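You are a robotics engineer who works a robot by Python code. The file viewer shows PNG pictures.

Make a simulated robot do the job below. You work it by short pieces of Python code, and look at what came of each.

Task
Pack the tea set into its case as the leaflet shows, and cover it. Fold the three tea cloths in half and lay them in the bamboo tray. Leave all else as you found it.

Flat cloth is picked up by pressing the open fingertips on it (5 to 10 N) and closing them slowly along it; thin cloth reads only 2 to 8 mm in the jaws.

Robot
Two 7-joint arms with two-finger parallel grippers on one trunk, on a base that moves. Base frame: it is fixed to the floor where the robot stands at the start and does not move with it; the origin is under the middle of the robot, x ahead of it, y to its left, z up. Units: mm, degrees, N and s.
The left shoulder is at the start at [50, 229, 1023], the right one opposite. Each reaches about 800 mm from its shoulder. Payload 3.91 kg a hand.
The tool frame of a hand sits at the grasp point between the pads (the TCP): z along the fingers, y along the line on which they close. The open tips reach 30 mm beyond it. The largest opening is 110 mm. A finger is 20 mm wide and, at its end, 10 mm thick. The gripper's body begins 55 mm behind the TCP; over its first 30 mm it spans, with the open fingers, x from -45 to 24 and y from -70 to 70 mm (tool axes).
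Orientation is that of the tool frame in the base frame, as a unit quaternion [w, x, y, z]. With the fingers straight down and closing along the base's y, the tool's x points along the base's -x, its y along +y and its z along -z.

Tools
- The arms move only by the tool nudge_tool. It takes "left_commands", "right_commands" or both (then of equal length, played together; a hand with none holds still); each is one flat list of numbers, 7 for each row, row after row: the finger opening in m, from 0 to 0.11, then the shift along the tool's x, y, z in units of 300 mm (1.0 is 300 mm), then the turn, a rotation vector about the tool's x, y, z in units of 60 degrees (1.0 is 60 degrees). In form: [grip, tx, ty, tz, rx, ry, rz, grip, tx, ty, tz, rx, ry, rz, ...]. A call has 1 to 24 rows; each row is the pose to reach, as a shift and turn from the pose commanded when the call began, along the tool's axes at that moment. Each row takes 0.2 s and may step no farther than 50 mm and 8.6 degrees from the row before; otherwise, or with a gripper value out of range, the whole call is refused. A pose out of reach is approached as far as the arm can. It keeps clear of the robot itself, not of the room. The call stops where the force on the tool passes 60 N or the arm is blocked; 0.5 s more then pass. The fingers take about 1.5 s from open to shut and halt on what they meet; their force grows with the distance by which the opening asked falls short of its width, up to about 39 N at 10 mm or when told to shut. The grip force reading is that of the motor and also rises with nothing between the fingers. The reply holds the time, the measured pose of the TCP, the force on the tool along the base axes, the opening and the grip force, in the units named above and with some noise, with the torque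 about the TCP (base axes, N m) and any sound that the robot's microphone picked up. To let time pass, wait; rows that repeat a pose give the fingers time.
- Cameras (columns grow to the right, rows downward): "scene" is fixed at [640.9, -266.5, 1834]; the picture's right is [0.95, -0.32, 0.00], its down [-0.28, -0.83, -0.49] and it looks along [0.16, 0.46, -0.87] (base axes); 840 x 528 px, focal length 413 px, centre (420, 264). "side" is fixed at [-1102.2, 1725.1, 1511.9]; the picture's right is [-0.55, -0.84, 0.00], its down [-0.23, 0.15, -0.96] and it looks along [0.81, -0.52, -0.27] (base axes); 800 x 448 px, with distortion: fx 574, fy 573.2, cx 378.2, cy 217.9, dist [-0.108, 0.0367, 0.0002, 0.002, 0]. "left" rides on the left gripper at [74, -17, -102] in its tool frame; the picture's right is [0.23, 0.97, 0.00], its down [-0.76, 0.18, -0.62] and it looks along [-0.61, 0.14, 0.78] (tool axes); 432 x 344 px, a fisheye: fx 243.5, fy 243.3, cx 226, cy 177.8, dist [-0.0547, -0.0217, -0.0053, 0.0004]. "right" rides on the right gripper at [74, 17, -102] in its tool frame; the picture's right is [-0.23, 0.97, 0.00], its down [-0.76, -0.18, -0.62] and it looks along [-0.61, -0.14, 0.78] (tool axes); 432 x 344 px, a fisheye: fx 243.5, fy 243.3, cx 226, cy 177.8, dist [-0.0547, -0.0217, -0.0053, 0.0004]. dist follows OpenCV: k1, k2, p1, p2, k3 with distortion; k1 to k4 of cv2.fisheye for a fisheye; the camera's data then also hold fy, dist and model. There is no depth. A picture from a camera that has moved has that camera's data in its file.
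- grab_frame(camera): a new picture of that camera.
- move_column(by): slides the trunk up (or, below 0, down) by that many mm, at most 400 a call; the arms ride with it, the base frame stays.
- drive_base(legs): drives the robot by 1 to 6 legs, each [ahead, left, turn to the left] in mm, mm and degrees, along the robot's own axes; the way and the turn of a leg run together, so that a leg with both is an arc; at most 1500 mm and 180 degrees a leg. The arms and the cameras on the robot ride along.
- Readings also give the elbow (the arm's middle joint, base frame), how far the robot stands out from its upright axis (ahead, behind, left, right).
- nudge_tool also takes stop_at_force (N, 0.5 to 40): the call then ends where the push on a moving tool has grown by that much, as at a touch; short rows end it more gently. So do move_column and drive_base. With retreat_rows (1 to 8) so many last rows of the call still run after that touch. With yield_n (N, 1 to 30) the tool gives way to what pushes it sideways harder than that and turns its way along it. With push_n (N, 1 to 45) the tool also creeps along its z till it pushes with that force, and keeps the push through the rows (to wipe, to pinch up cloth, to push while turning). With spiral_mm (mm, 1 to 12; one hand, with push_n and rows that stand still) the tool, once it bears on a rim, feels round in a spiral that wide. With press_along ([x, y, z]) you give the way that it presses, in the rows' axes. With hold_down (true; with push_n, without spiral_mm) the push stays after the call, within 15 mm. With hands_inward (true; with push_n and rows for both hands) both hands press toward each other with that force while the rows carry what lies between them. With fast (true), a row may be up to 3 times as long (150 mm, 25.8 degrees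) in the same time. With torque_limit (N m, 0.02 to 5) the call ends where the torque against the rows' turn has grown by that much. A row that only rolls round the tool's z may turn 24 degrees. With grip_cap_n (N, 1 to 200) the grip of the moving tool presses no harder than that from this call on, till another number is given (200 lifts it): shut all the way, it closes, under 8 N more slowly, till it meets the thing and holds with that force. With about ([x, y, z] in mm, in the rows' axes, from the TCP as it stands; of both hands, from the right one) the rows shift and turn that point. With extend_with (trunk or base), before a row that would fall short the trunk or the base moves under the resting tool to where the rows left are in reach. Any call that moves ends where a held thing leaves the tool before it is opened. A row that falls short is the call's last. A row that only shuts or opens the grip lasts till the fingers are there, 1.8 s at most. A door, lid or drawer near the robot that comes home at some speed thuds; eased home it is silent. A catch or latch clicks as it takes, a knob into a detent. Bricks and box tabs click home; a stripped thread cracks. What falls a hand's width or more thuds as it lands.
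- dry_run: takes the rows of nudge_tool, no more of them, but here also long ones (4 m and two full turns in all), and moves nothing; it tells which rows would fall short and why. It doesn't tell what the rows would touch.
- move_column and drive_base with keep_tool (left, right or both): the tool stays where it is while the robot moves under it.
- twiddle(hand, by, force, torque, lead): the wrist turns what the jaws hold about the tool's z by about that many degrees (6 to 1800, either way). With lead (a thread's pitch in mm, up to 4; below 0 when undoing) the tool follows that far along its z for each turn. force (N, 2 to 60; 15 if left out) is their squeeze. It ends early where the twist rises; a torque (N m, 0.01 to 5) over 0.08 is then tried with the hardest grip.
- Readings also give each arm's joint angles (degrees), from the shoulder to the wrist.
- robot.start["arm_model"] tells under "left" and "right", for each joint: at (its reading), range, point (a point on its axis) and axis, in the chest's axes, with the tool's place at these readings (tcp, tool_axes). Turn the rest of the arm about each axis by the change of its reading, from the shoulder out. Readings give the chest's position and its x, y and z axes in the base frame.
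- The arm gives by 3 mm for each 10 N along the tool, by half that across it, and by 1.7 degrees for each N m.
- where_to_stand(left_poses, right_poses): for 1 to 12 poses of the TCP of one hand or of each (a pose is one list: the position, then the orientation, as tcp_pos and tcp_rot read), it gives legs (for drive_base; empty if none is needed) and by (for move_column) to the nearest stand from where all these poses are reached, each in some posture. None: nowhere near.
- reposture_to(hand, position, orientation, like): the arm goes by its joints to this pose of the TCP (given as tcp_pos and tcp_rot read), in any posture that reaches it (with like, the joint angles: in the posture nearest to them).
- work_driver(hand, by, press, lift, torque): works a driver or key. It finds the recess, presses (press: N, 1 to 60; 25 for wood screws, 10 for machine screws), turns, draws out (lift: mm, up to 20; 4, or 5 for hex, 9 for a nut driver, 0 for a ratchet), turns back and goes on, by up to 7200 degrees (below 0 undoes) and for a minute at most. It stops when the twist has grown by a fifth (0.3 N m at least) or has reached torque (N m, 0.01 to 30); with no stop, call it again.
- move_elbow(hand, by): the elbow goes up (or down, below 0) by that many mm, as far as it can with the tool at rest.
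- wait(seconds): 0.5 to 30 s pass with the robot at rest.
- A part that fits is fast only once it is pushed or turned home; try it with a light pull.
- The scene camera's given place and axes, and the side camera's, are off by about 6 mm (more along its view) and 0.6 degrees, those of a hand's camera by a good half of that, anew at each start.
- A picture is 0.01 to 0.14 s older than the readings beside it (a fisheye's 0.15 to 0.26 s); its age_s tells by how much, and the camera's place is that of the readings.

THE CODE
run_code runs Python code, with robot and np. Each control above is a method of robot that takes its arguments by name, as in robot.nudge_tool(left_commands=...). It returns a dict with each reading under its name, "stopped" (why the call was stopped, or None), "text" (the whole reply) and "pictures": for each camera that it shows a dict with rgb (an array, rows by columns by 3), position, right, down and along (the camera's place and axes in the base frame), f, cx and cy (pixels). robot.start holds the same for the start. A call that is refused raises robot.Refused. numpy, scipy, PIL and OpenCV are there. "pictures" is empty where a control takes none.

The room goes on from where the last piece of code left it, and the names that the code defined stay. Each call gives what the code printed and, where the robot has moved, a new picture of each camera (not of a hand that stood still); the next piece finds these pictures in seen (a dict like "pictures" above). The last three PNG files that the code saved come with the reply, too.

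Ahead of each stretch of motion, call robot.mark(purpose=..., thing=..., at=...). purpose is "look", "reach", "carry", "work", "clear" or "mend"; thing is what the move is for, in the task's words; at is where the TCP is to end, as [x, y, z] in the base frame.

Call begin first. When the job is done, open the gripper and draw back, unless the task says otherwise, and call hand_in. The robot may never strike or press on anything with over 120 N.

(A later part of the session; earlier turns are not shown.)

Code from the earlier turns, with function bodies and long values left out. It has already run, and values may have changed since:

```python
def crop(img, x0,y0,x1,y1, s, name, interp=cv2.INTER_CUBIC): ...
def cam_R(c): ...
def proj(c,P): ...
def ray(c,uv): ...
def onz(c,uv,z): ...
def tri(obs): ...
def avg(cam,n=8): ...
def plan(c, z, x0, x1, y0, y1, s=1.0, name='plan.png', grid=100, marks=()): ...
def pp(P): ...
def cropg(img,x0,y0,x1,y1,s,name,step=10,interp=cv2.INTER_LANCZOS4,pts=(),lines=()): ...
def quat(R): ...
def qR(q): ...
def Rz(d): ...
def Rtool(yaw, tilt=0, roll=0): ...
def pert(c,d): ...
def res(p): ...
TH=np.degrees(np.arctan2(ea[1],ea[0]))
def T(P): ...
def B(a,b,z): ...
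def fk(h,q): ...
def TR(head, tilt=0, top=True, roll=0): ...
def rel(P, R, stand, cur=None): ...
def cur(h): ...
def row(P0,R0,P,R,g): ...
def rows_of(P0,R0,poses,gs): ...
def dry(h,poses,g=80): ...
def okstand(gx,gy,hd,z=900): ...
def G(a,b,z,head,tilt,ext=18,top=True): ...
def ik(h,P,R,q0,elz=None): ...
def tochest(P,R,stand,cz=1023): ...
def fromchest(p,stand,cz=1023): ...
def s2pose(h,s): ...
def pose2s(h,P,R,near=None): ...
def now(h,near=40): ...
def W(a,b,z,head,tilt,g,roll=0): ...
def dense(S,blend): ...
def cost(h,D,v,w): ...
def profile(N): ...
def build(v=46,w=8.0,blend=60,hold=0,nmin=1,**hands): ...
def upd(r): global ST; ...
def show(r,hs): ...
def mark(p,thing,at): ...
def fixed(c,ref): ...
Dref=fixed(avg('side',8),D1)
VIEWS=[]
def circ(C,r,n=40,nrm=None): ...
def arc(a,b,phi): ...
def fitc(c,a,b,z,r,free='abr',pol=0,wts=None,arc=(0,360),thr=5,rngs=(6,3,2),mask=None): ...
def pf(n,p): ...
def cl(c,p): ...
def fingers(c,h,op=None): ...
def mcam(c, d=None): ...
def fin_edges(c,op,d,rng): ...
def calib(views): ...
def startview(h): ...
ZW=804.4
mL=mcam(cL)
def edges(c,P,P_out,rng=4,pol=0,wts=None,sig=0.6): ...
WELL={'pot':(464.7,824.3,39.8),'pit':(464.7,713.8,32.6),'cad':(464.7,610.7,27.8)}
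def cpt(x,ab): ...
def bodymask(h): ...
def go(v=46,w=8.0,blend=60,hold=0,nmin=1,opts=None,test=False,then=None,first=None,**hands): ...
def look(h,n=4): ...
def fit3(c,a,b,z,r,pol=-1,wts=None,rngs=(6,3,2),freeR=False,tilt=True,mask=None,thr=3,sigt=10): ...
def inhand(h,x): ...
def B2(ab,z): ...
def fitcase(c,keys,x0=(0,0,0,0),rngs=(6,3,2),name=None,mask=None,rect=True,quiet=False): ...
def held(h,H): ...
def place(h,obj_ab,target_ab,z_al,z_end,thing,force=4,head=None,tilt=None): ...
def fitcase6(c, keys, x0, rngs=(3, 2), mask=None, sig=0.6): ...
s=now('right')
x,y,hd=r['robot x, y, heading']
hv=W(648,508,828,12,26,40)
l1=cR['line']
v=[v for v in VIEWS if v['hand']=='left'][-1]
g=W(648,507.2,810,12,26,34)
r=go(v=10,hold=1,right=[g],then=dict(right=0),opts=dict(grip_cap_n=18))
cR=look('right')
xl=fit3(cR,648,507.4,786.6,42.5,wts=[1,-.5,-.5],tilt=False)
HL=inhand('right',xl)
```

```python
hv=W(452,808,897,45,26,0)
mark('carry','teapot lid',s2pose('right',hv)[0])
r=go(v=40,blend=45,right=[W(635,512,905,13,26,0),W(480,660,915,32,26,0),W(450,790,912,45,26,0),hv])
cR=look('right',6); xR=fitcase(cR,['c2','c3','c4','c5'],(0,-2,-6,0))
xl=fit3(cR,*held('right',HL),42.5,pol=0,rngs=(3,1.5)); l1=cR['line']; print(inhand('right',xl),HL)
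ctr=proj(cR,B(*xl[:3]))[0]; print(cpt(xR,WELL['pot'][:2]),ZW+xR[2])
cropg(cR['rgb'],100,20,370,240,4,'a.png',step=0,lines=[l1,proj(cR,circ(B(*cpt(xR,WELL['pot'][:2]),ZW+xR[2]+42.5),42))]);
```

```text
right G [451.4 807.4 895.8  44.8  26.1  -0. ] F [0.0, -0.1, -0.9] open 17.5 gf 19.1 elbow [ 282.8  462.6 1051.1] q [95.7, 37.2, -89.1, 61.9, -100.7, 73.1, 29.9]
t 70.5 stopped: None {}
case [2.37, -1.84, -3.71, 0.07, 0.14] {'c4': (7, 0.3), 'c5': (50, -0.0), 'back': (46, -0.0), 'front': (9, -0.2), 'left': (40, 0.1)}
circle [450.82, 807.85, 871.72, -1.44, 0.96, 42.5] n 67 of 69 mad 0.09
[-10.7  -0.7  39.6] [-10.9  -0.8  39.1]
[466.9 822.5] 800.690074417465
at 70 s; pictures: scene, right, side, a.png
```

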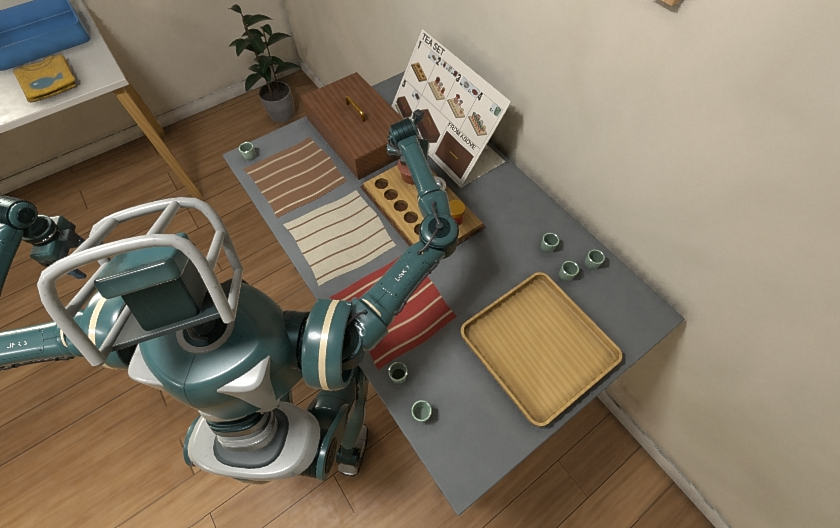

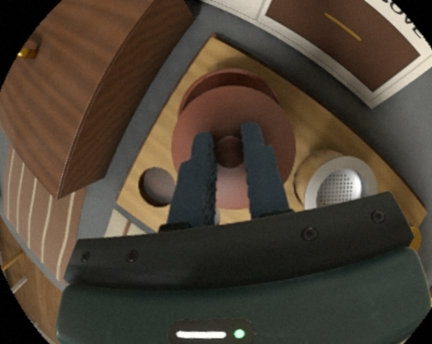

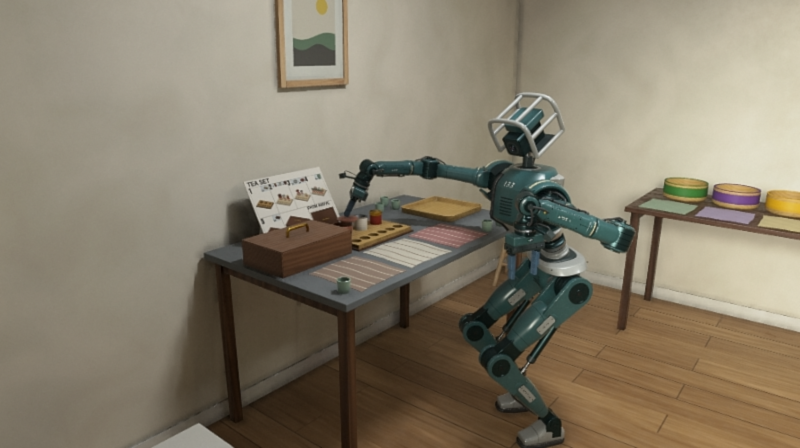

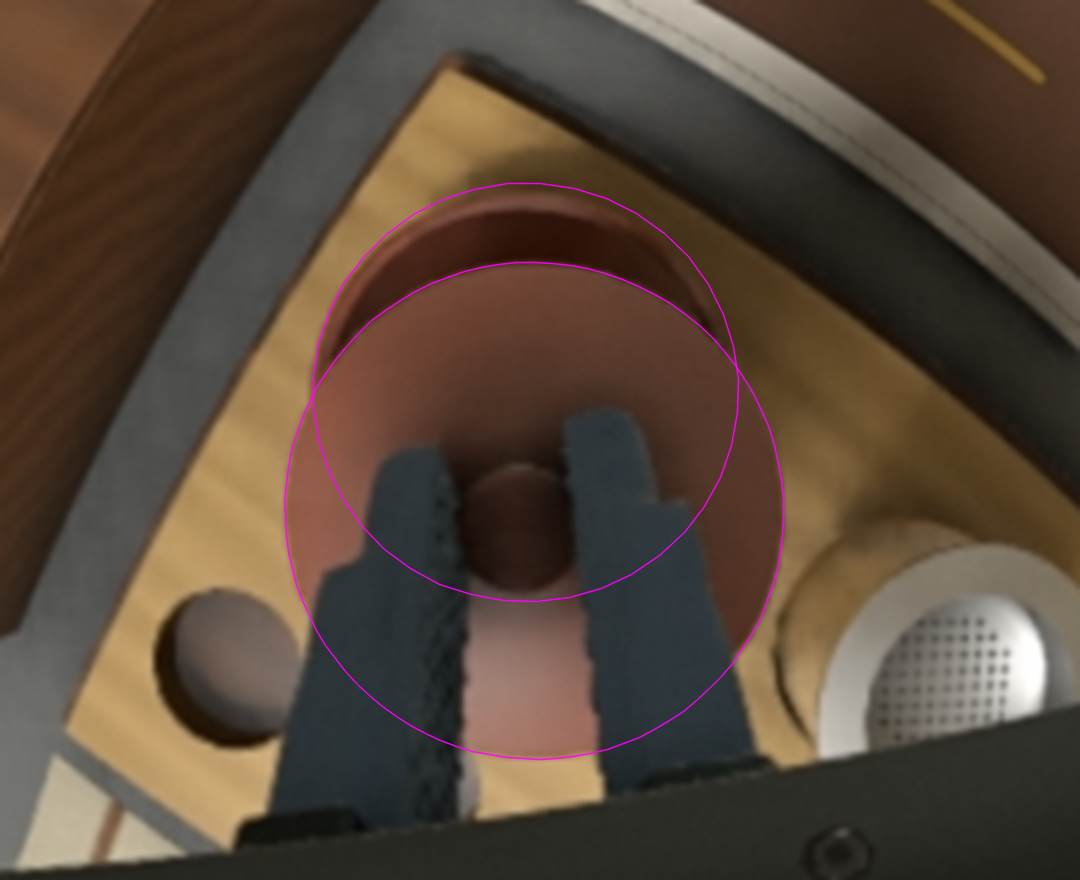

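```python
RV=[mcam(v) for v in VIEWS if v['hand']=='right']
for i,v in enumerate(RV): print(i,pose2s('right',*v['tcp'],40)[:5])
for i in (2,3,10,11,12):
    v=RV[i]; x=fitcase(v,['c3','c4','c5'],(0,-2,-6,0)); w=cpt(x,WELL['pot'][:2])
    for hgt in (42.5,40):
        p=fit3(v,*w,ZW+x[2]+hgt,41.5,wts=[1,-1,0],freeR=True,tilt=False,thr=1.5); print('   ',i,hgt,p[:2]-w)
w=cpt(xR,WELL['pot'][:2])
for rr,pol,wt in ((41.3,-1,[1,-1,0]),(38,1,[1,1,1])):
    p=fit3(cR,w[0]-1,w[1]-1,ZW+xR[2]+41,rr,pol=pol,wts=wt,tilt=False,thr=1.5,rngs=(3,2),mask=lambda e:np.linalg.norm(e-ctr,axis=1)>64); print(p[:2]-w,p[2]-ZW-xR[2])
v=RV[11]; x=fitcase(v,['c3','c4','c5'],(0,-2,-6,0)); p=fit3(v,*cpt(x,WELL['pot'][:2]),ZW+x[2]+41,41.5,wts=[1,-1,0],tilt=False,thr=1.5); l1=v['line']
p2=fit3(v,*p[:3],38,pol=1,wts=[1,1,1],tilt=False,freeR=True,thr=1.5)
cropg(v['rgb'],70,5,200,130,7,'a.png',step=0,lines=[l1,v['line']]);
```

```text
0 [ 96.7  95.5 915.3  94.7  21.9]
1 [108.6  90.9 831.2  94.9  22.1]
2 [467.6 711.7 882.1  50.   22. ]
3 [466.2 712.2 835.3  49.9  22. ]
4 [621.6 157.1 898.  -11.8  39.6]
5 [637.  151.1 820.1 -12.1  39.4]
6 [464.7 609.2 862.8  50.1  39.4]
7 [469.3 611.  830.8  50.   39.5]
8 [174.9 266.4 851.   94.9  21.7]
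9 [178.6 262.9 799.7  94.8  21.9]
10 [440.6 681.3 899.1  50.1  22.2]
11 [464.  709.4 882.5  49.9  22. ]
12 [463.5 709.7 855.3  49.9  22. ]
13 [555.7 539.2 896.2  14.6  25. ]
14 [647.7 507.6 827.6  12.1  26. ]
15 [648.4 507.7 810.1  11.8  26. ]
16 [451.4 807.4 895.8  44.8  26.1]
case [-0.35, -3.35, -5.01, 0.09, 0.27] {'c3': (14, 0.2), 'c4': (60, -0.0), 'c5': (60, -0.1), 'back': (57, -0.0), 'front': (23, 0.1), 'left': (27, 0.2)}
circle [462.92, 820.63, 841.89, 0.0, 0.0, 41.74] n 80 of 87 mad 0.17
    2 42.5 [-1.3 -0.4]
circle [462.48, 822.06, 839.39, 0.0, 0.0, 42.34] n 80 of 87 mad 0.17
    2 40 [-1.7  1. ]
case [-1.62, -2.33, -7.06, 0.2, 0.3] {'c3': (26, 0.2), 'c4': (60, -0.0), 'c5': (60, -0.1), 'back': (43, -0.0), 'front': (13, -0.7), 'left': (20, 0.4)}
circle [461.31, 821.9, 839.84, 0.0, 0.0, 41.91] n 74 of 90 mad 0.2
    3 42.5 [-1.4 -0.2]
circle [460.71, 823.84, 837.34, 0.0, 0.0, 42.71] n 74 of 90 mad 0.2
    3 40 [-2.   1.7]
case [1.84, -1.12, -5.23, 0.35, 0.16] {'c3': (37, 0.1), 'c4': (60, -0.0), 'c5': (60, -0.0), 'back': (46, 0.1), 'front': (29, -0.1), 'left': (19, 0.7), 'right': (10, -0.1)}
circle [464.02, 823.59, 841.67, 0.0, -0.0, 42.26] n 59 of 63 mad 0.18
    10 42.5 [-1.9  0.1]
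circle [464.0, 825.33, 839.17, 0.0, -0.0, 42.81] n 59 of 63 mad 0.18
    10 40 [-1.9  1.9]
case [-0.29, -1.81, -8.15, 0.11, 0.23] {'c3': (14, 0.2), 'c4': (60, -0.0), 'c5': (60, -0.1), 'back': (56, -0.0), 'front': (23, 0.0), 'left': (28, 0.3)}
circle [462.68, 822.23, 838.75, 0.0, 0.0, 41.85] n 80 of 87 mad 0.16
    11 42.5 [-1.5 -0.3]
circle [462.28, 823.7, 836.25, 0.0, 0.0, 42.43] n 80 of 87 mad 0.17
    11 40 [-1.9  1.1]
case [-1.3, -2.42, -5.22, 0.18, 0.27] {'c3': (22, 0.2), 'c4': (60, -0.1), 'c5': (60, -0.0), 'back': (48, 0.0), 'front': (23, 0.0), 'left': (22, 0.3)}
circle [461.72, 821.71, 841.68, 0.0, 0.0, 41.82] n 79 of 87 mad 0.25
    12 42.5 [-1.3 -0.3]
circle [461.26, 823.45, 839.18, 0.0, 0.0, 42.52] n 79 of 87 mad 0.25
    12 40 [-1.8  1.4]
circle [464.99, 821.33, 847.74, -0.0, 0.0, 41.3] n 36 of 36 mad 0.13
[-1.9 -1.2] 47.04668410282214
circle [464.57, 819.7, 853.05, 0.0, -0.0, 38.0] n 27 of 34 mad 0.19
[-2.4 -2.8] 52.36467436324311
case [-0.29, -1.81, -8.15, 0.11, 0.23] {'c3': (14, 0.2), 'c4': (60, -0.0), 'c5': (60, -0.1), 'back': (56, -0.0), 'front': (23, 0.0), 'left': (28, 0.3)}
circle [462.91, 821.36, 840.24, 0.0, 0.0, 41.5] n 80 of 87 mad 0.16
circle [463.13, 821.26, 840.24, 0.0, 0.0, 37.71] n 88 of 90 mad 0.06
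at 70 s; pictures: a.png
```

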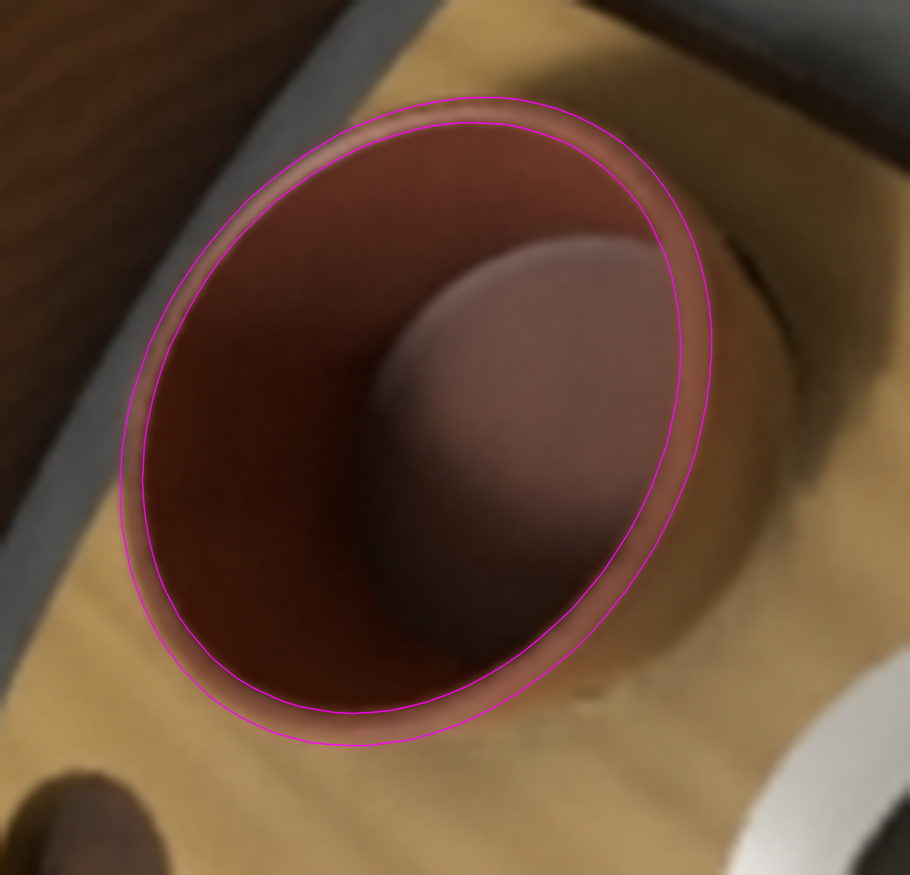

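```python
r=place('right',(held('right',HL)[:2]+xl[:2])/2,w+np.array([-1.7,-0.7]),886,862,'teapot lid',force=4)
cR=look('right'); x2=fitcase(cR,['c4','c5'],(2,-2,-4,0)); q=fit3(cR,*held('right',HL),42.5,pol=0,rngs=(3,1.5)); print('lid edge over insert',q[2]-ZW-x2[2],q[:2]-cpt(x2,WELL['pot'][:2]),inhand('right',q))
cropg(Dref['rgb'],330,195,400,240,1,None); c=avg('side',6); cropg(c['rgb'],325,195,395,240,14,'a.png',step=0);
```

```text
shift [14.6 14.1]
right G [466.2 821.7 869.1  44.8  26.1  -0. ] F [0.0, 0.1, 0.6] open 17.5 gf 19.3 elbow [ 276.7  484.3 1038. ] q [92.8, 33.3, -89.1, 54.0, -100.8, 69.7, 26.2]
t 73.1 stopped: stopped in row 11 (right hand): the force on the tool changed by as much as was asked; the commanded pose now lies on the row's line, as far along as the tool got {}
case [1.9, -1.89, -4.83, 0.09, -0.09] {'c5': (34, -0.0), 'back': (38, -0.0), 'left': (40, 0.0)}
circle [465.61, 821.63, 844.93, 0.03, 1.41, 42.5] n 68 of 70 mad 0.09
lid edge over insert 45.36636476184696 [-0.8 -0.8] [-11.1  -0.4  39.5]
at 73 s; pictures: scene, right, side, a.png
```

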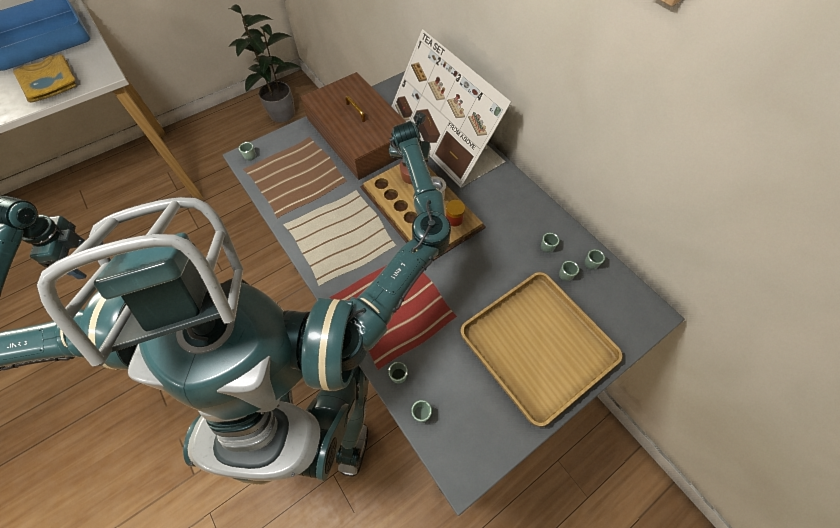

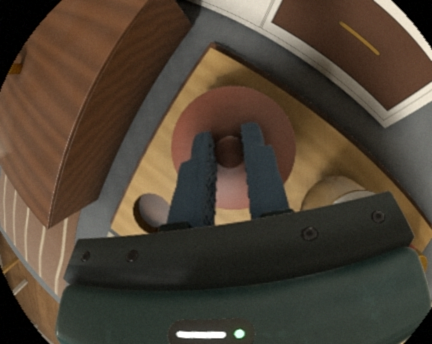

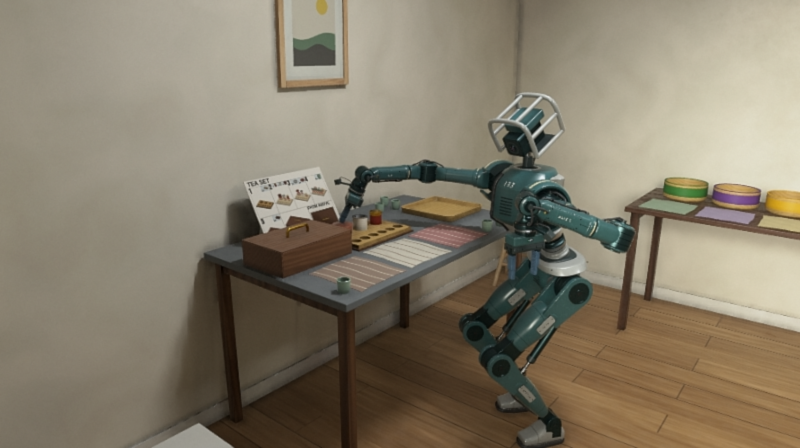

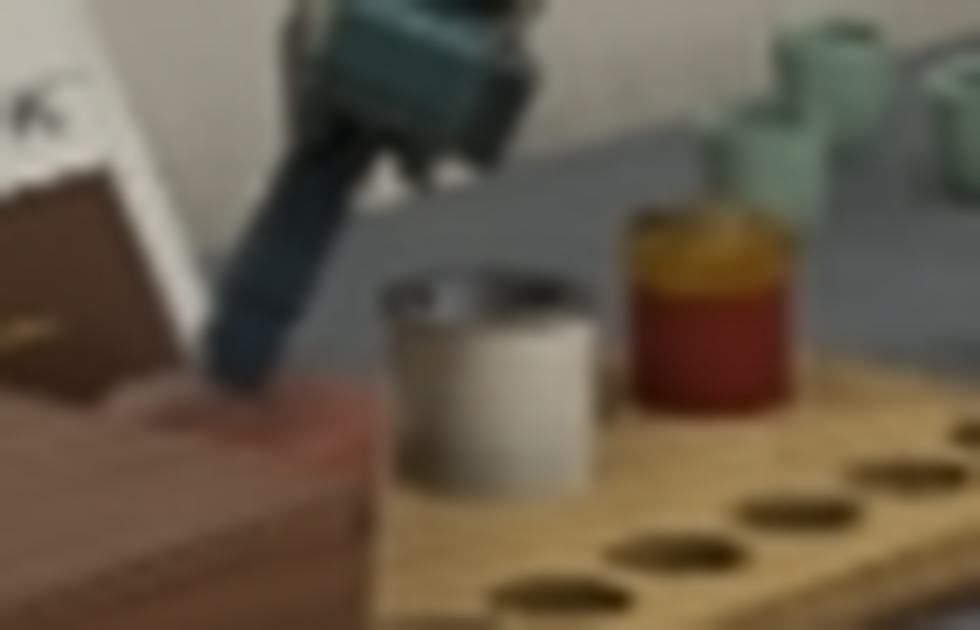

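```python
s=now('right'); hv=W(610,278,862,-5,16,68)
mark('reach','cup',s2pose('right',hv)[0])
r=go(v=45,blend=50,first=dict(right=36),right=[W(s[0]-8,s[1]-8,912,44,26,38),W(560,370,905,5,18,64),hv])
cR=look('right'); xc=fit3(cR,612,278,821,23.2,tilt=False); l1=cR['line']
for ab in ((634,379),(697,264)): fit3(cR,ab[0]+1,ab[1]-2,xc[2],23.2,tilt=False)
cropg(cR['rgb'],60,0,400,240,3,'a.png',step=0,lines=[l1]);
```

```text
right G [612.3 279.2 864.7  -4.4  16.   -0.4] F [-0.1, 0.3, 0.5] open 66.3 gf 0.0 elbow [ 258.9  241.  1035.1] q [97.5, 79.5, -90.1, 43.3, -99.2, 80.8, 16.8]
t 77.0 stopped: None {}
circle [612.09, 278.39, 820.76, 0.0, 0.0, 23.2] n 89 of 90 mad 0.09
circle [634.82, 378.64, 819.24, 0.0, 0.0, 23.2] n 90 of 90 mad 0.09
circle [698.36, 262.54, 821.49, 0.0, -0.0, 23.2] n 68 of 68 mad 0.08
at 77 s; pictures: scene, right, side, a.png
```

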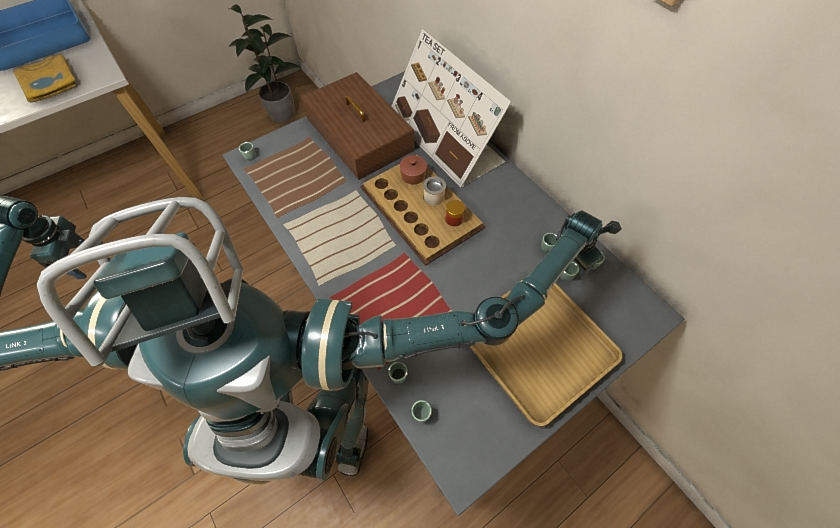

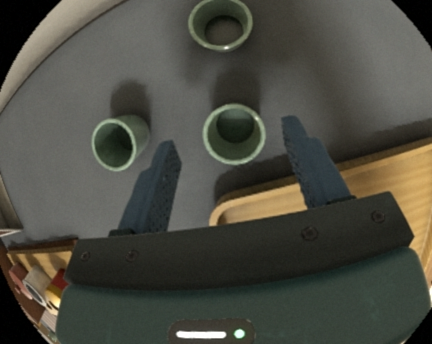

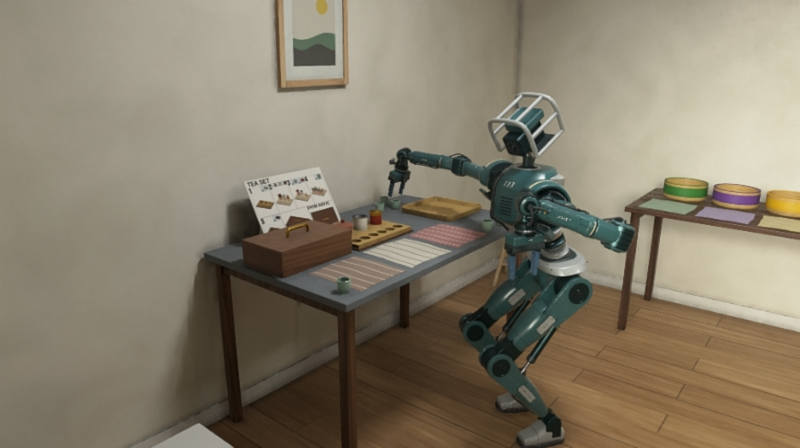

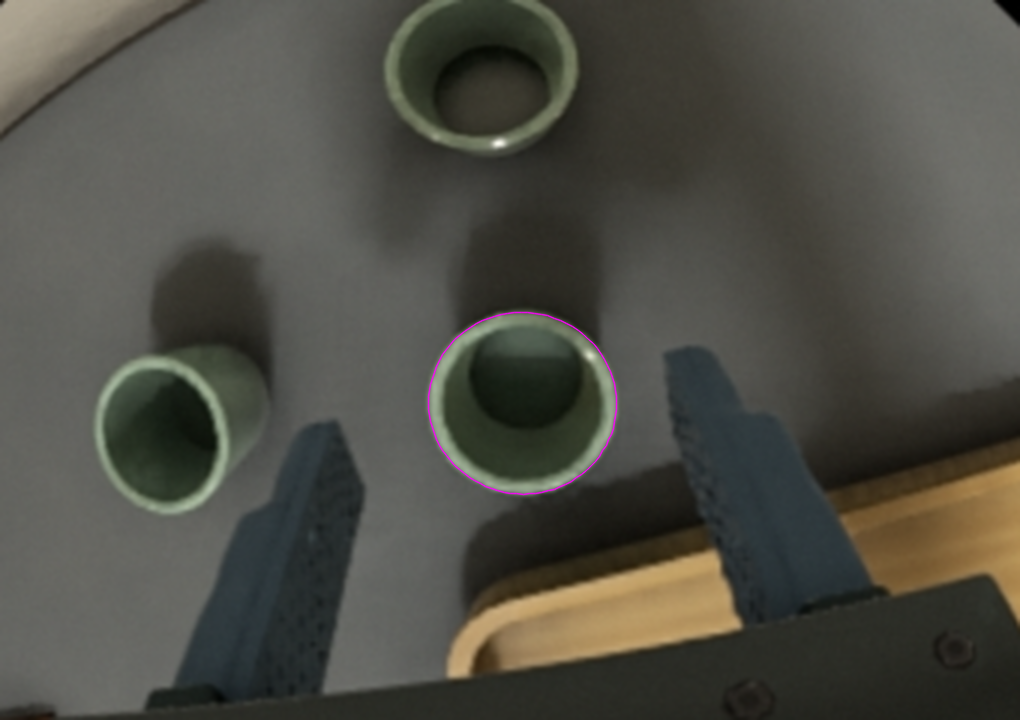

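```python
RC=23.2; CUPW=[-1,2,-1]
def grabcup(h,x,head,tilt,dz=-5.5):
    s=now(h,head); g=W(x[0],x[1],x[2]+dz,head,tilt,62); t1=g.copy(); t1[2]=x[2]+22
    mark('reach','cup',s2pose(h,g)[0])
    r=go(v=18,blend=15,hold=1,then={h:0},opts=dict(grip_cap_n=12),**{h:[t1,g]})
    c=look(h); q=fit3(c,*x[:3],RC,tilt=False); H=inhand(h,q); print('in hand',H)
    ok=42<r[h+'_opening']<49
    return H,ok
def checkwell(h,H,key,keys,x0=(1,-2,-5,0)):
    c=look(h,6); x=fitcase(c,keys,x0); q=fit3(c,*held(h,H),RC,wts=[-1,0.6,1.2],tilt=False,rngs=(3,1.5),thr=2); l1=c['line']
    w=cpt(x,WELL[key][:2]); print('in hand',inhand(h,q),H,'shift',w-q[:2],w-held(h,H)[:2],'rim over insert',q[2]-ZW-x[2])
    cropg(c['rgb'],0,0,432,260,3,'a.png',step=0,lines=c['caselines']+[l1]); return x,q,w
H1,ok=grabcup('right',xc,-5,16)
if ok:
    hv=W(364,690,858,90,16,0); mark('carry','cup',s2pose('right',hv)[0])
    r=go(v=44,blend=50,right=[W(606,281,885,-3,16,0),W(372,520,890,70,16,0),W(364,660,880,90,16,0),hv])
    x,q,w=checkwell('right',H1,'c2',['c0','c1','c3','c4','c5'])
```

```text
right G [612.1 278.  814.7  -5.4  15.7   0.3] F [0.0, 0.0, 0.6] open 45.0 gf 8.9 elbow [ 258.1  237.9 1024. ] q [89.3, 80.1, -91.8, 43.7, -93.0, 73.1, 18.4]
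t 79.9 stopped: None {}
circle [612.2, 279.19, 819.95, 0.0, 0.0, 23.2] n 64 of 71 mad 0.09
in hand [ 1.4 -1.2 12.9]
right G [363.2 690.8 855.5  90.   15.8  -0.2] F [-0.2, 0.4, 0.0] open 45.0 gf 11.5 elbow [ 290.8  341.9 1039.1] q [95.0, 59.8, -91.3, 91.1, -84.8, 77.3, -10.2]
t 83.5 stopped: None {}
case [2.93, 1.68, -5.74, 0.17, 0.44] {'c1': (38, -0.1), 'c3': (60, 0.0), 'c4': (31, -0.0), 'back': (1, 1.8), 'front': (30, 0.1)}
circle [363.02, 690.66, 861.38, 0.0, 0.0, 23.2] n 58 of 65 mad 0.09
in hand [ 1.5 -0.2 12.3] [ 1.4 -1.2 12.9] shift [1.7 3.1] [2.7 3. ] rim over insert 62.721016169902654
at 84 s; pictures: scene, right, side, a.png
```

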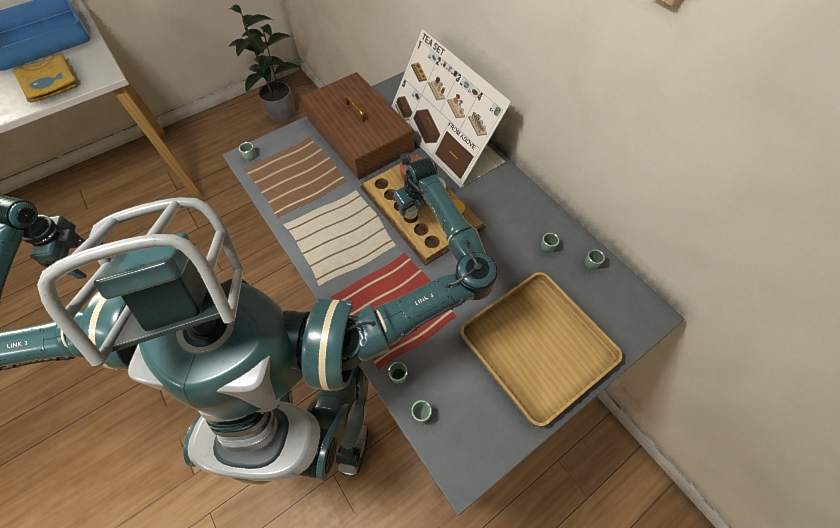

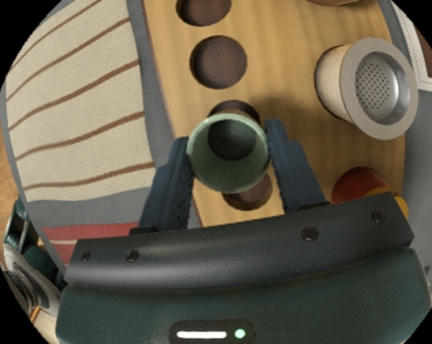

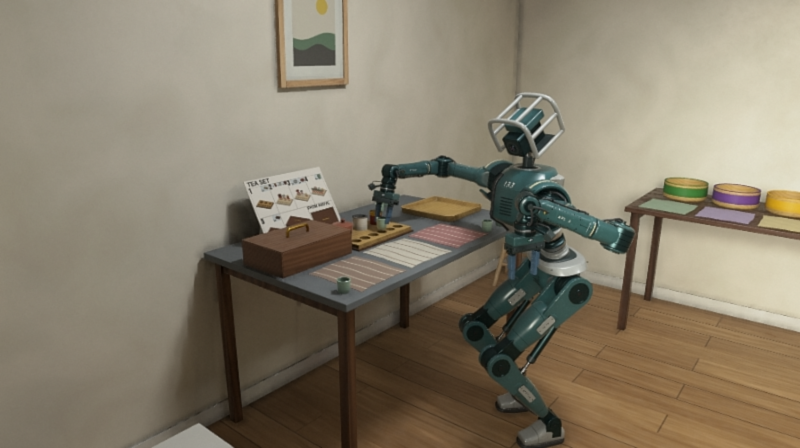

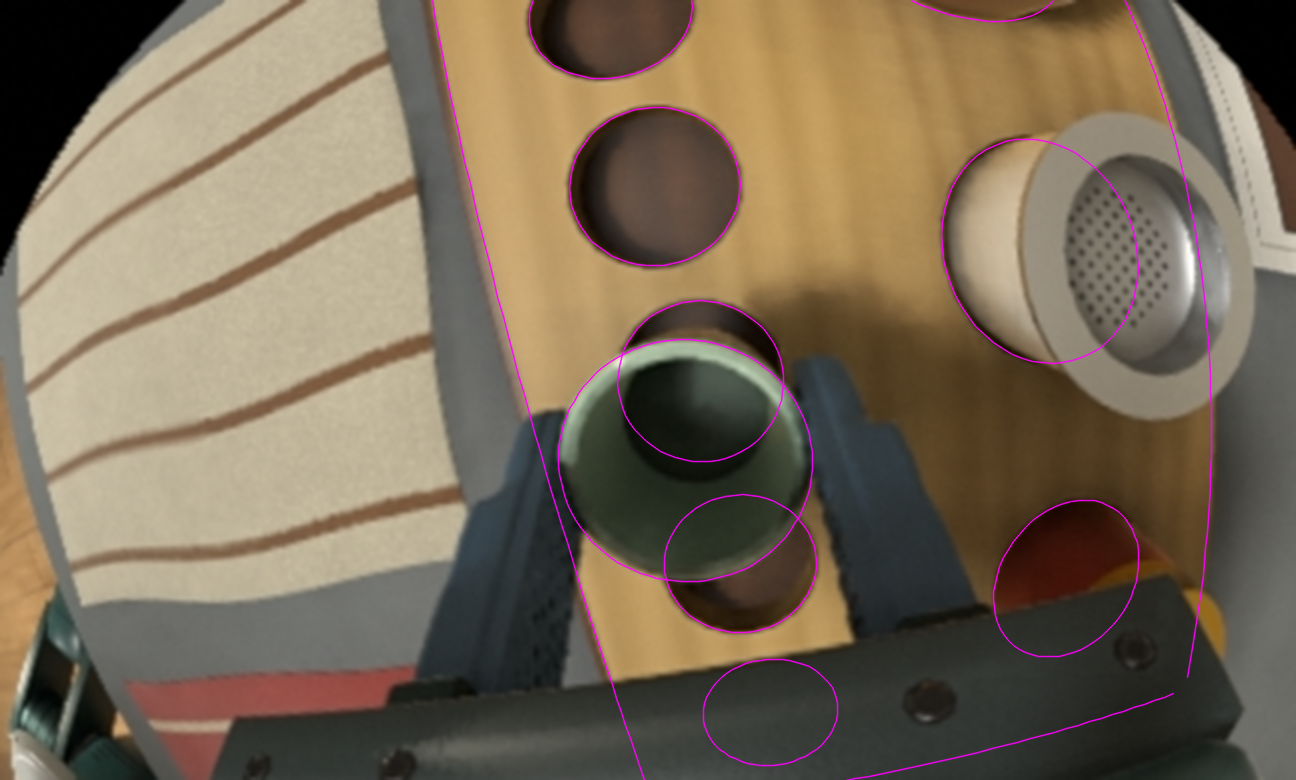

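```python
def bottomfit(h,q):
    c=mcam(VIEWS[-1]); b=fit3(c,q[0],q[1],q[2]-40,16.5,pol=1,freeR=True,tilt=False,rngs=(4,2),thr=1.5); print('bottom-rim',b[:2]-q[:2]); return b
bottomfit('right',q)
def setcup(h,H,d,x,key,keys):
    s=now(h); rim=held(h,H)[2]; zs=s[2]-(rim-(ZW+x[2]+28.5))
    r=place(h,(0,0),d,zs+23,zs-6,'cup',force=3.5)
    c=look(h); x2=fitcase(c,keys,x[:4]); q=fit3(c,*held(h,H),RC,wts=[-1,0.6,1.2],tilt=False,rngs=(3,1.5),thr=2)
    hh=q[2]-ZW-x2[2]; print('rim over insert',hh,q[:2]-cpt(x2,WELL[key][:2]),'G z',now(h)[2],'expected',zs); return hh<32.5 and now(h)[2]<zs+3.5
ok=setcup('right',H1,(2.1,3.0),x,'c2',['c1','c3','c4'])
```

```text
circle [363.59, 690.87, 821.38, 0.0, -0.0, 17.04] n 58 of 64 mad 0.07
bottom-rim [0.6 0.2]
shift [2.1 3. ]
right G [365.4 692.3 822.8  90.1  15.9  -0.2] F [0.1, -0.3, 0.5] open 45.0 gf 11.2 elbow [ 291.7  343.8 1028.1] q [91.3, 59.6, -92.1, 90.8, -86.7, 73.3, -10.6]
t 86.0 stopped: stopped in row 10 (right hand): the force on the tool changed by as much as was asked; the commanded pose now lies on the row's line, as far along as the tool got {}
case [2.73, -1.69, -3.13, 0.16, 0.48] {'c1': (24, 0.2), 'c3': (60, -0.1), 'c4': (25, 0.1), 'back': (2, 1.3), 'front': (22, 0.2)}
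circle [364.98, 692.22, 828.44, 0.0, 0.0, 23.2] n 54 of 57 mad 0.07
rim over insert 27.16382431806997 [0.5 1.8] G z 822.7898277771276 expected 821.8920706160802
at 86 s; pictures: scene, right, side
```

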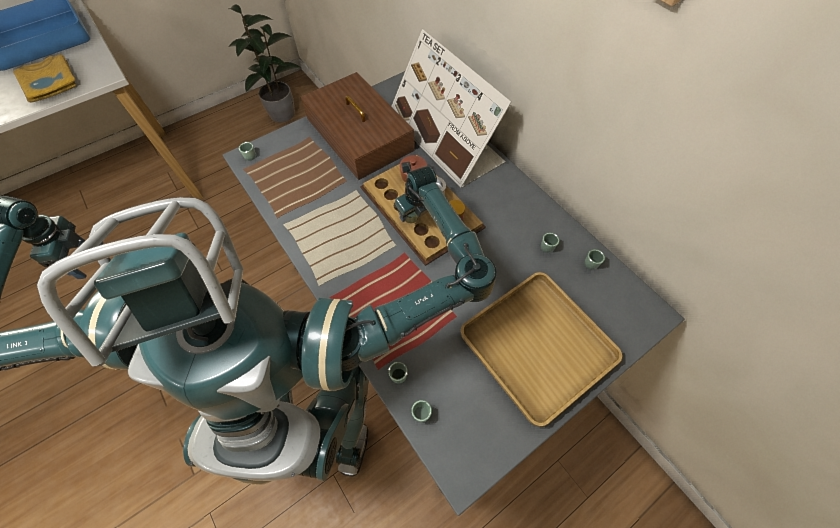

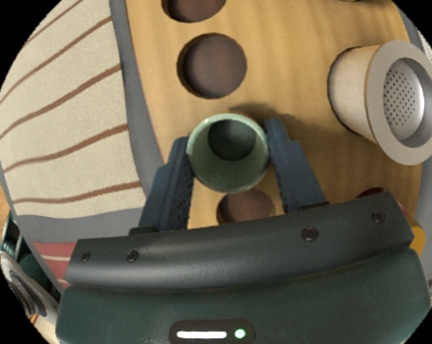

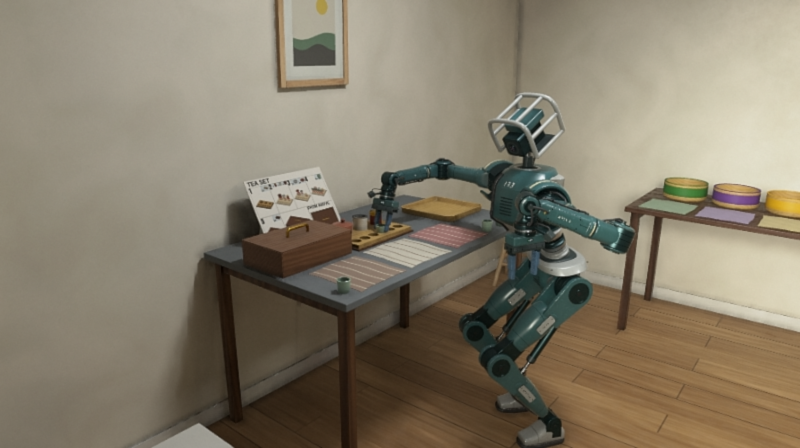

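```python
s=now('right'); hv=W(632,378,860,3,19,66)
mark('reach','cup',s2pose('right',hv)[0])
r=go(v=45,blend=45,first=dict(right=60),right=[W(s[0],s[1]-14,885,90,16,60),W(430,530,895,55,18,62),W(600,395,885,8,19,66),hv])
cR=look('right'); xc=fit3(cR,634.8,378.6,820,RC,tilt=False)
assert np.hypot(xc[0]-634.8,xc[1]-378.6)<6 and abs(xc[2]-820)<5
H2,ok=grabcup('right',xc,3,19)
if ok:
    hv=W(365,637,860,90,19,0); mark('carry','cup',s2pose('right',hv)[0])
    r=go(v=44,blend=45,right=[W(628,380,880,5,19,0),W(380,510,885,70,19,0),W(365,610,878,90,19,0),hv])
    x,q,w=checkwell('right',H2,'c1',['c0','c1','c3','c4'],(3,0,-5,0)); bottomfit('right',q)
```

```text
right G [633.3 379.2 859.1   3.1  18.7  -0.2] F [0.1, -0.1, 0.1] open 66.9 gf 0.0 elbow [ 279.2  290.  1036.1] q [95.7, 69.6, -91.6, 41.7, -97.4, 76.2, 17.9]
t 89.7 stopped: None {}
circle [636.48, 377.56, 818.92, 0.0, 0.0, 23.2] n 87 of 90 mad 0.07
right G [636.2 377.6 813.5   3.   19.1   0.2] F [0.2, 0.1, -0.2] open 44.3 gf 10.8 elbow [ 280.1  289.8 1021. ] q [88.7, 69.7, -91.6, 41.1, -94.0, 69.6, 18.1]
t 92.7 stopped: None {}
circle [635.4, 378.68, 819.63, 0.0, 0.0, 23.2] n 56 of 61 mad 0.05
in hand [ 1.3 -1.1 12. ]
right G [364.6 637.1 860.   90.2  18.9  -0.2] F [0.2, -0.3, -0.4] open 44.3 gf 10.6 elbow [ 277.   282.3 1034.9] q [95.4, 71.1, -90.8, 99.4, -83.4, 75.5, -13.6]
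t 96.0 stopped: None {}
case [3.59, -0.56, -3.21, 0.08, 0.38] {'c0': (33, -0.1), 'c1': (29, -0.1), 'c3': (37, 0.1), 'back': (0, 2.2), 'front': (28, 0.1)}
circle [364.24, 636.14, 866.22, 0.0, -0.0, 23.2] n 59 of 60 mad 0.06
in hand [ 1.1 -0.4 11.8] [ 1.3 -1.1 12. ] shift [1.2 1.3] [1.9 1. ] rim over insert 65.03323235349652
circle [364.84, 636.13, 826.22, 0.0, -0.0, 17.02] n 64 of 75 mad 0.1
bottom-rim [ 0.6 -0. ]
at 96 s; pictures: scene, right, side, a.png
```

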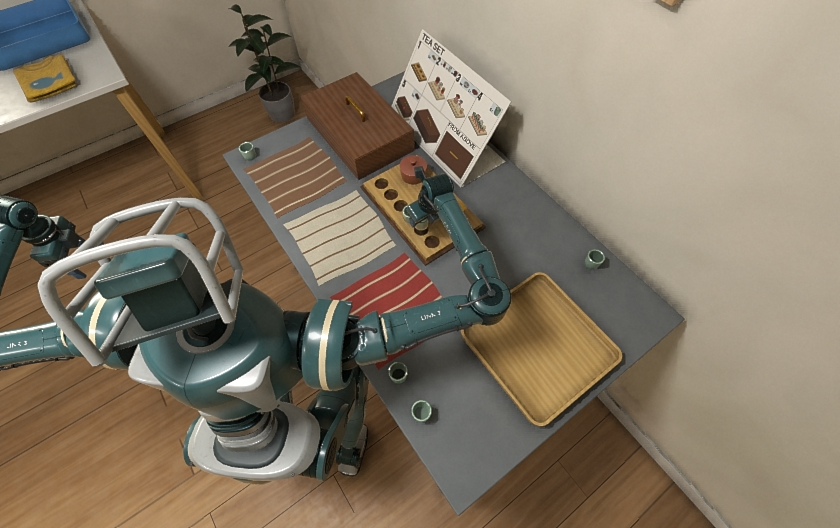

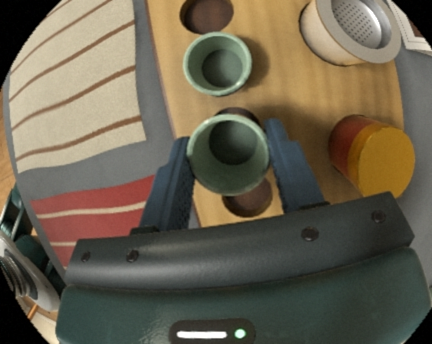

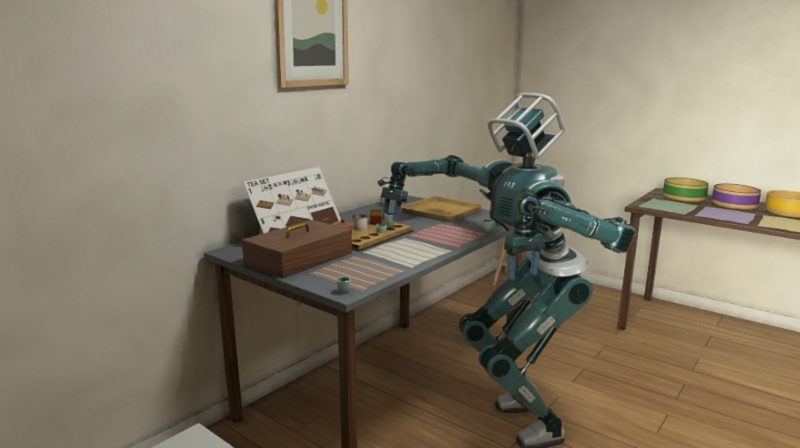

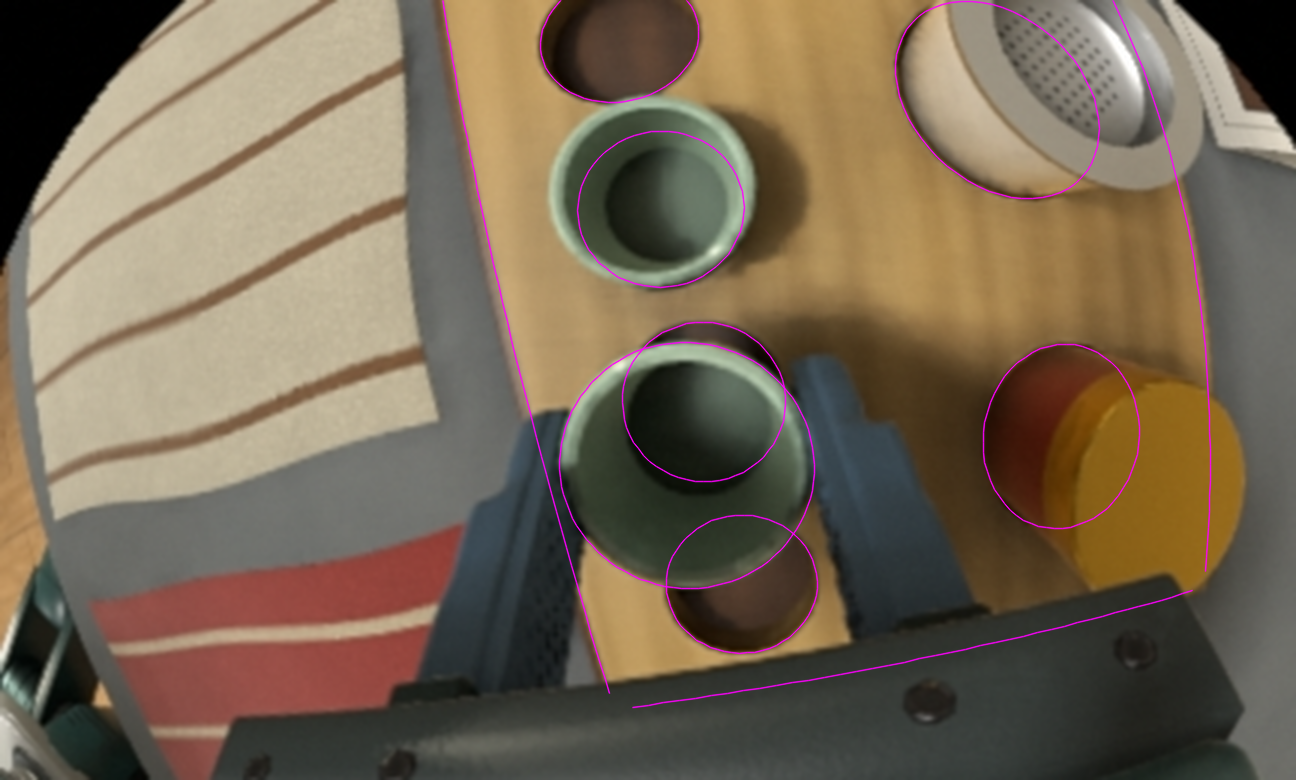

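```python
ok=setcup('right',H2,(1.0,0.8),x,'c1',['c0','c3'])
if ok:
    s=now('right'); hv=W(694,263,862,-9,40,66)
    mark('reach','cup',s2pose('right',hv)[0])
    r=go(v=45,blend=45,first=dict(right=60),right=[W(s[0],s[1]-16,885,90,19,60),W(430,490,895,55,25,62),W(660,285,888,-3,38,66),hv])
    cR=look('right'); xc=fit3(cR,698,262.5,820,RC,tilt=False); cropg(cR['rgb'],60,0,400,240,3,'a.png',step=0,lines=[cR['line']])
```

```text
shift [1.  0.8]
right G [366.2 638.  822.5  90.1  18.9   0.2] F [0.1, 0.0, 0.6] open 44.3 gf 10.6 elbow [ 277.2  283.4 1025. ] q [90.9, 71.0, -92.1, 99.0, -85.1, 70.4, -14.4]
t 98.5 stopped: stopped in row 10 (right hand): the force on the tool changed by as much as was asked; the commanded pose now lies on the row's line, as far along as the tool got {}
case [3.69, -1.54, -1.57, 0.11, 0.76] {'c0': (22, -0.1), 'c3': (18, -0.0), 'back': (12, 0.0), 'front': (23, -0.0)}
circle [365.67, 636.9, 828.87, -0.0, 0.0, 23.2] n 61 of 63 mad 0.07
rim over insert 26.038544200870355 [0.1 0.5] G z 822.4694039933944 expected 823.5536036586224
right G [693.7 262.3 861.6  -9.3  40.    0.2] F [0.2, -0.1, -0.2] open 66.9 gf 0.0 elbow [ 263.2  247.9 1024.2] q [88.1, 78.1, -88.7, 40.0, -105.5, 52.0, 25.2]
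t 102.6 stopped: None {}
circle [699.58, 261.84, 820.1, -0.0, 0.0, 23.2] n 82 of 89 mad 0.08
at 103 s; pictures: scene, right, side, a.png
```

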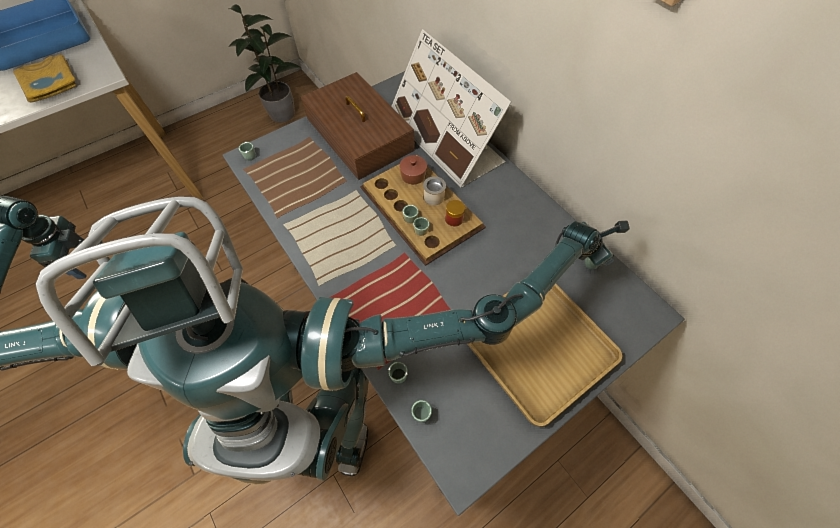

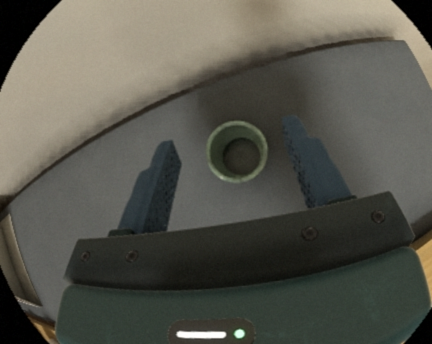

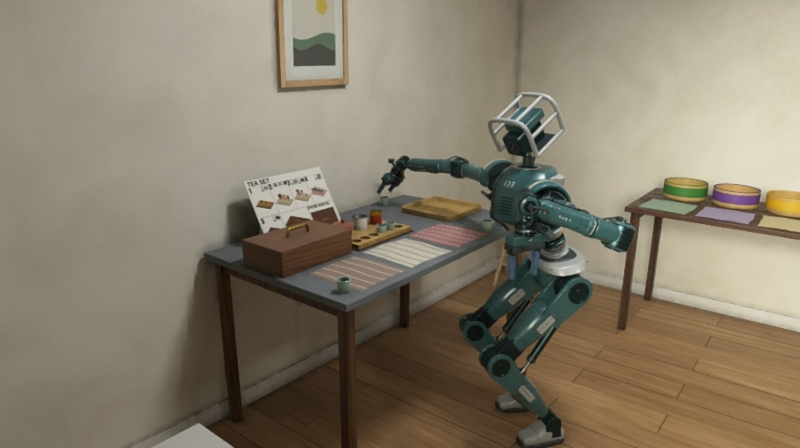

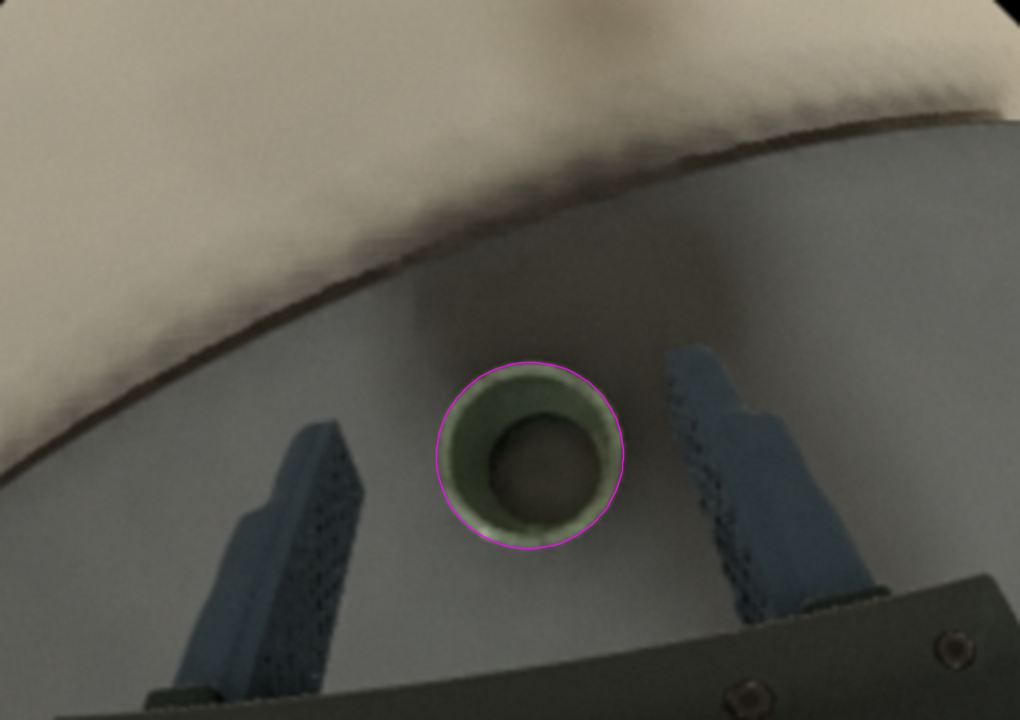

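```python
H3,ok=grabcup('right',xc,-9,40,dz=-5)
if ok:
    hv=W(366,582,858,88,40,0); mark('carry','cup',s2pose('right',hv)[0])
    r=go(v=44,blend=45,right=[W(690,265,875,-7,40,0),W(385,480,880,70,40,0),W(366,560,875,88,40,0),hv])
    x,q,w=checkwell('right',H3,'c0',['c3','c4','c5'],(3,-1,-3,0)); bottomfit('right',q)
```

```text
right G [699.8 261.8 814.8  -8.8  39.9  -0.4] F [0.4, -0.1, -0.1] open 44.6 gf 10.5 elbow [ 270.5  264.6 1009. ] q [80.1, 74.5, -89.2, 33.6, -99.3, 45.3, 23.4]
t 105.6 stopped: None {}
circle [701.24, 263.42, 814.59, -0.0, -0.0, 23.2] n 67 of 80 mad 0.18
in hand [ 0.7 -1.9 18.9]
right G [364.  581.3 858.3  88.3  40.2  -0. ] F [0.3, -0.2, -0.6] open 44.6 gf 10.6 elbow [ 220.   181.9 1023.1] q [92.1, 92.8, -93.3, 110.2, -72.6, 52.3, -28.7]
t 109.1 stopped: None {}
case [5.56, -1.37, -1.24, 0.02, 0.28] {'c3': (15, -0.2), 'back': (20, 0.1), 'front': (32, -0.0), 'right': (34, -0.0)}
circle [363.26, 582.29, 858.66, -0.0, 0.0, 23.2] n 55 of 60 mad 0.18
in hand [ 1.  -0.8 18.3] [ 0.7 -1.9 18.9] shift [4.  0.2] [5.1 0. ] rim over insert 55.50543543467132
circle [364.09, 581.78, 818.66, 0.0, -0.0, 17.53] n 84 of 85 mad 0.05
bottom-rim [ 0.8 -0.5]
at 109 s; pictures: scene, right, side, a.png
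```

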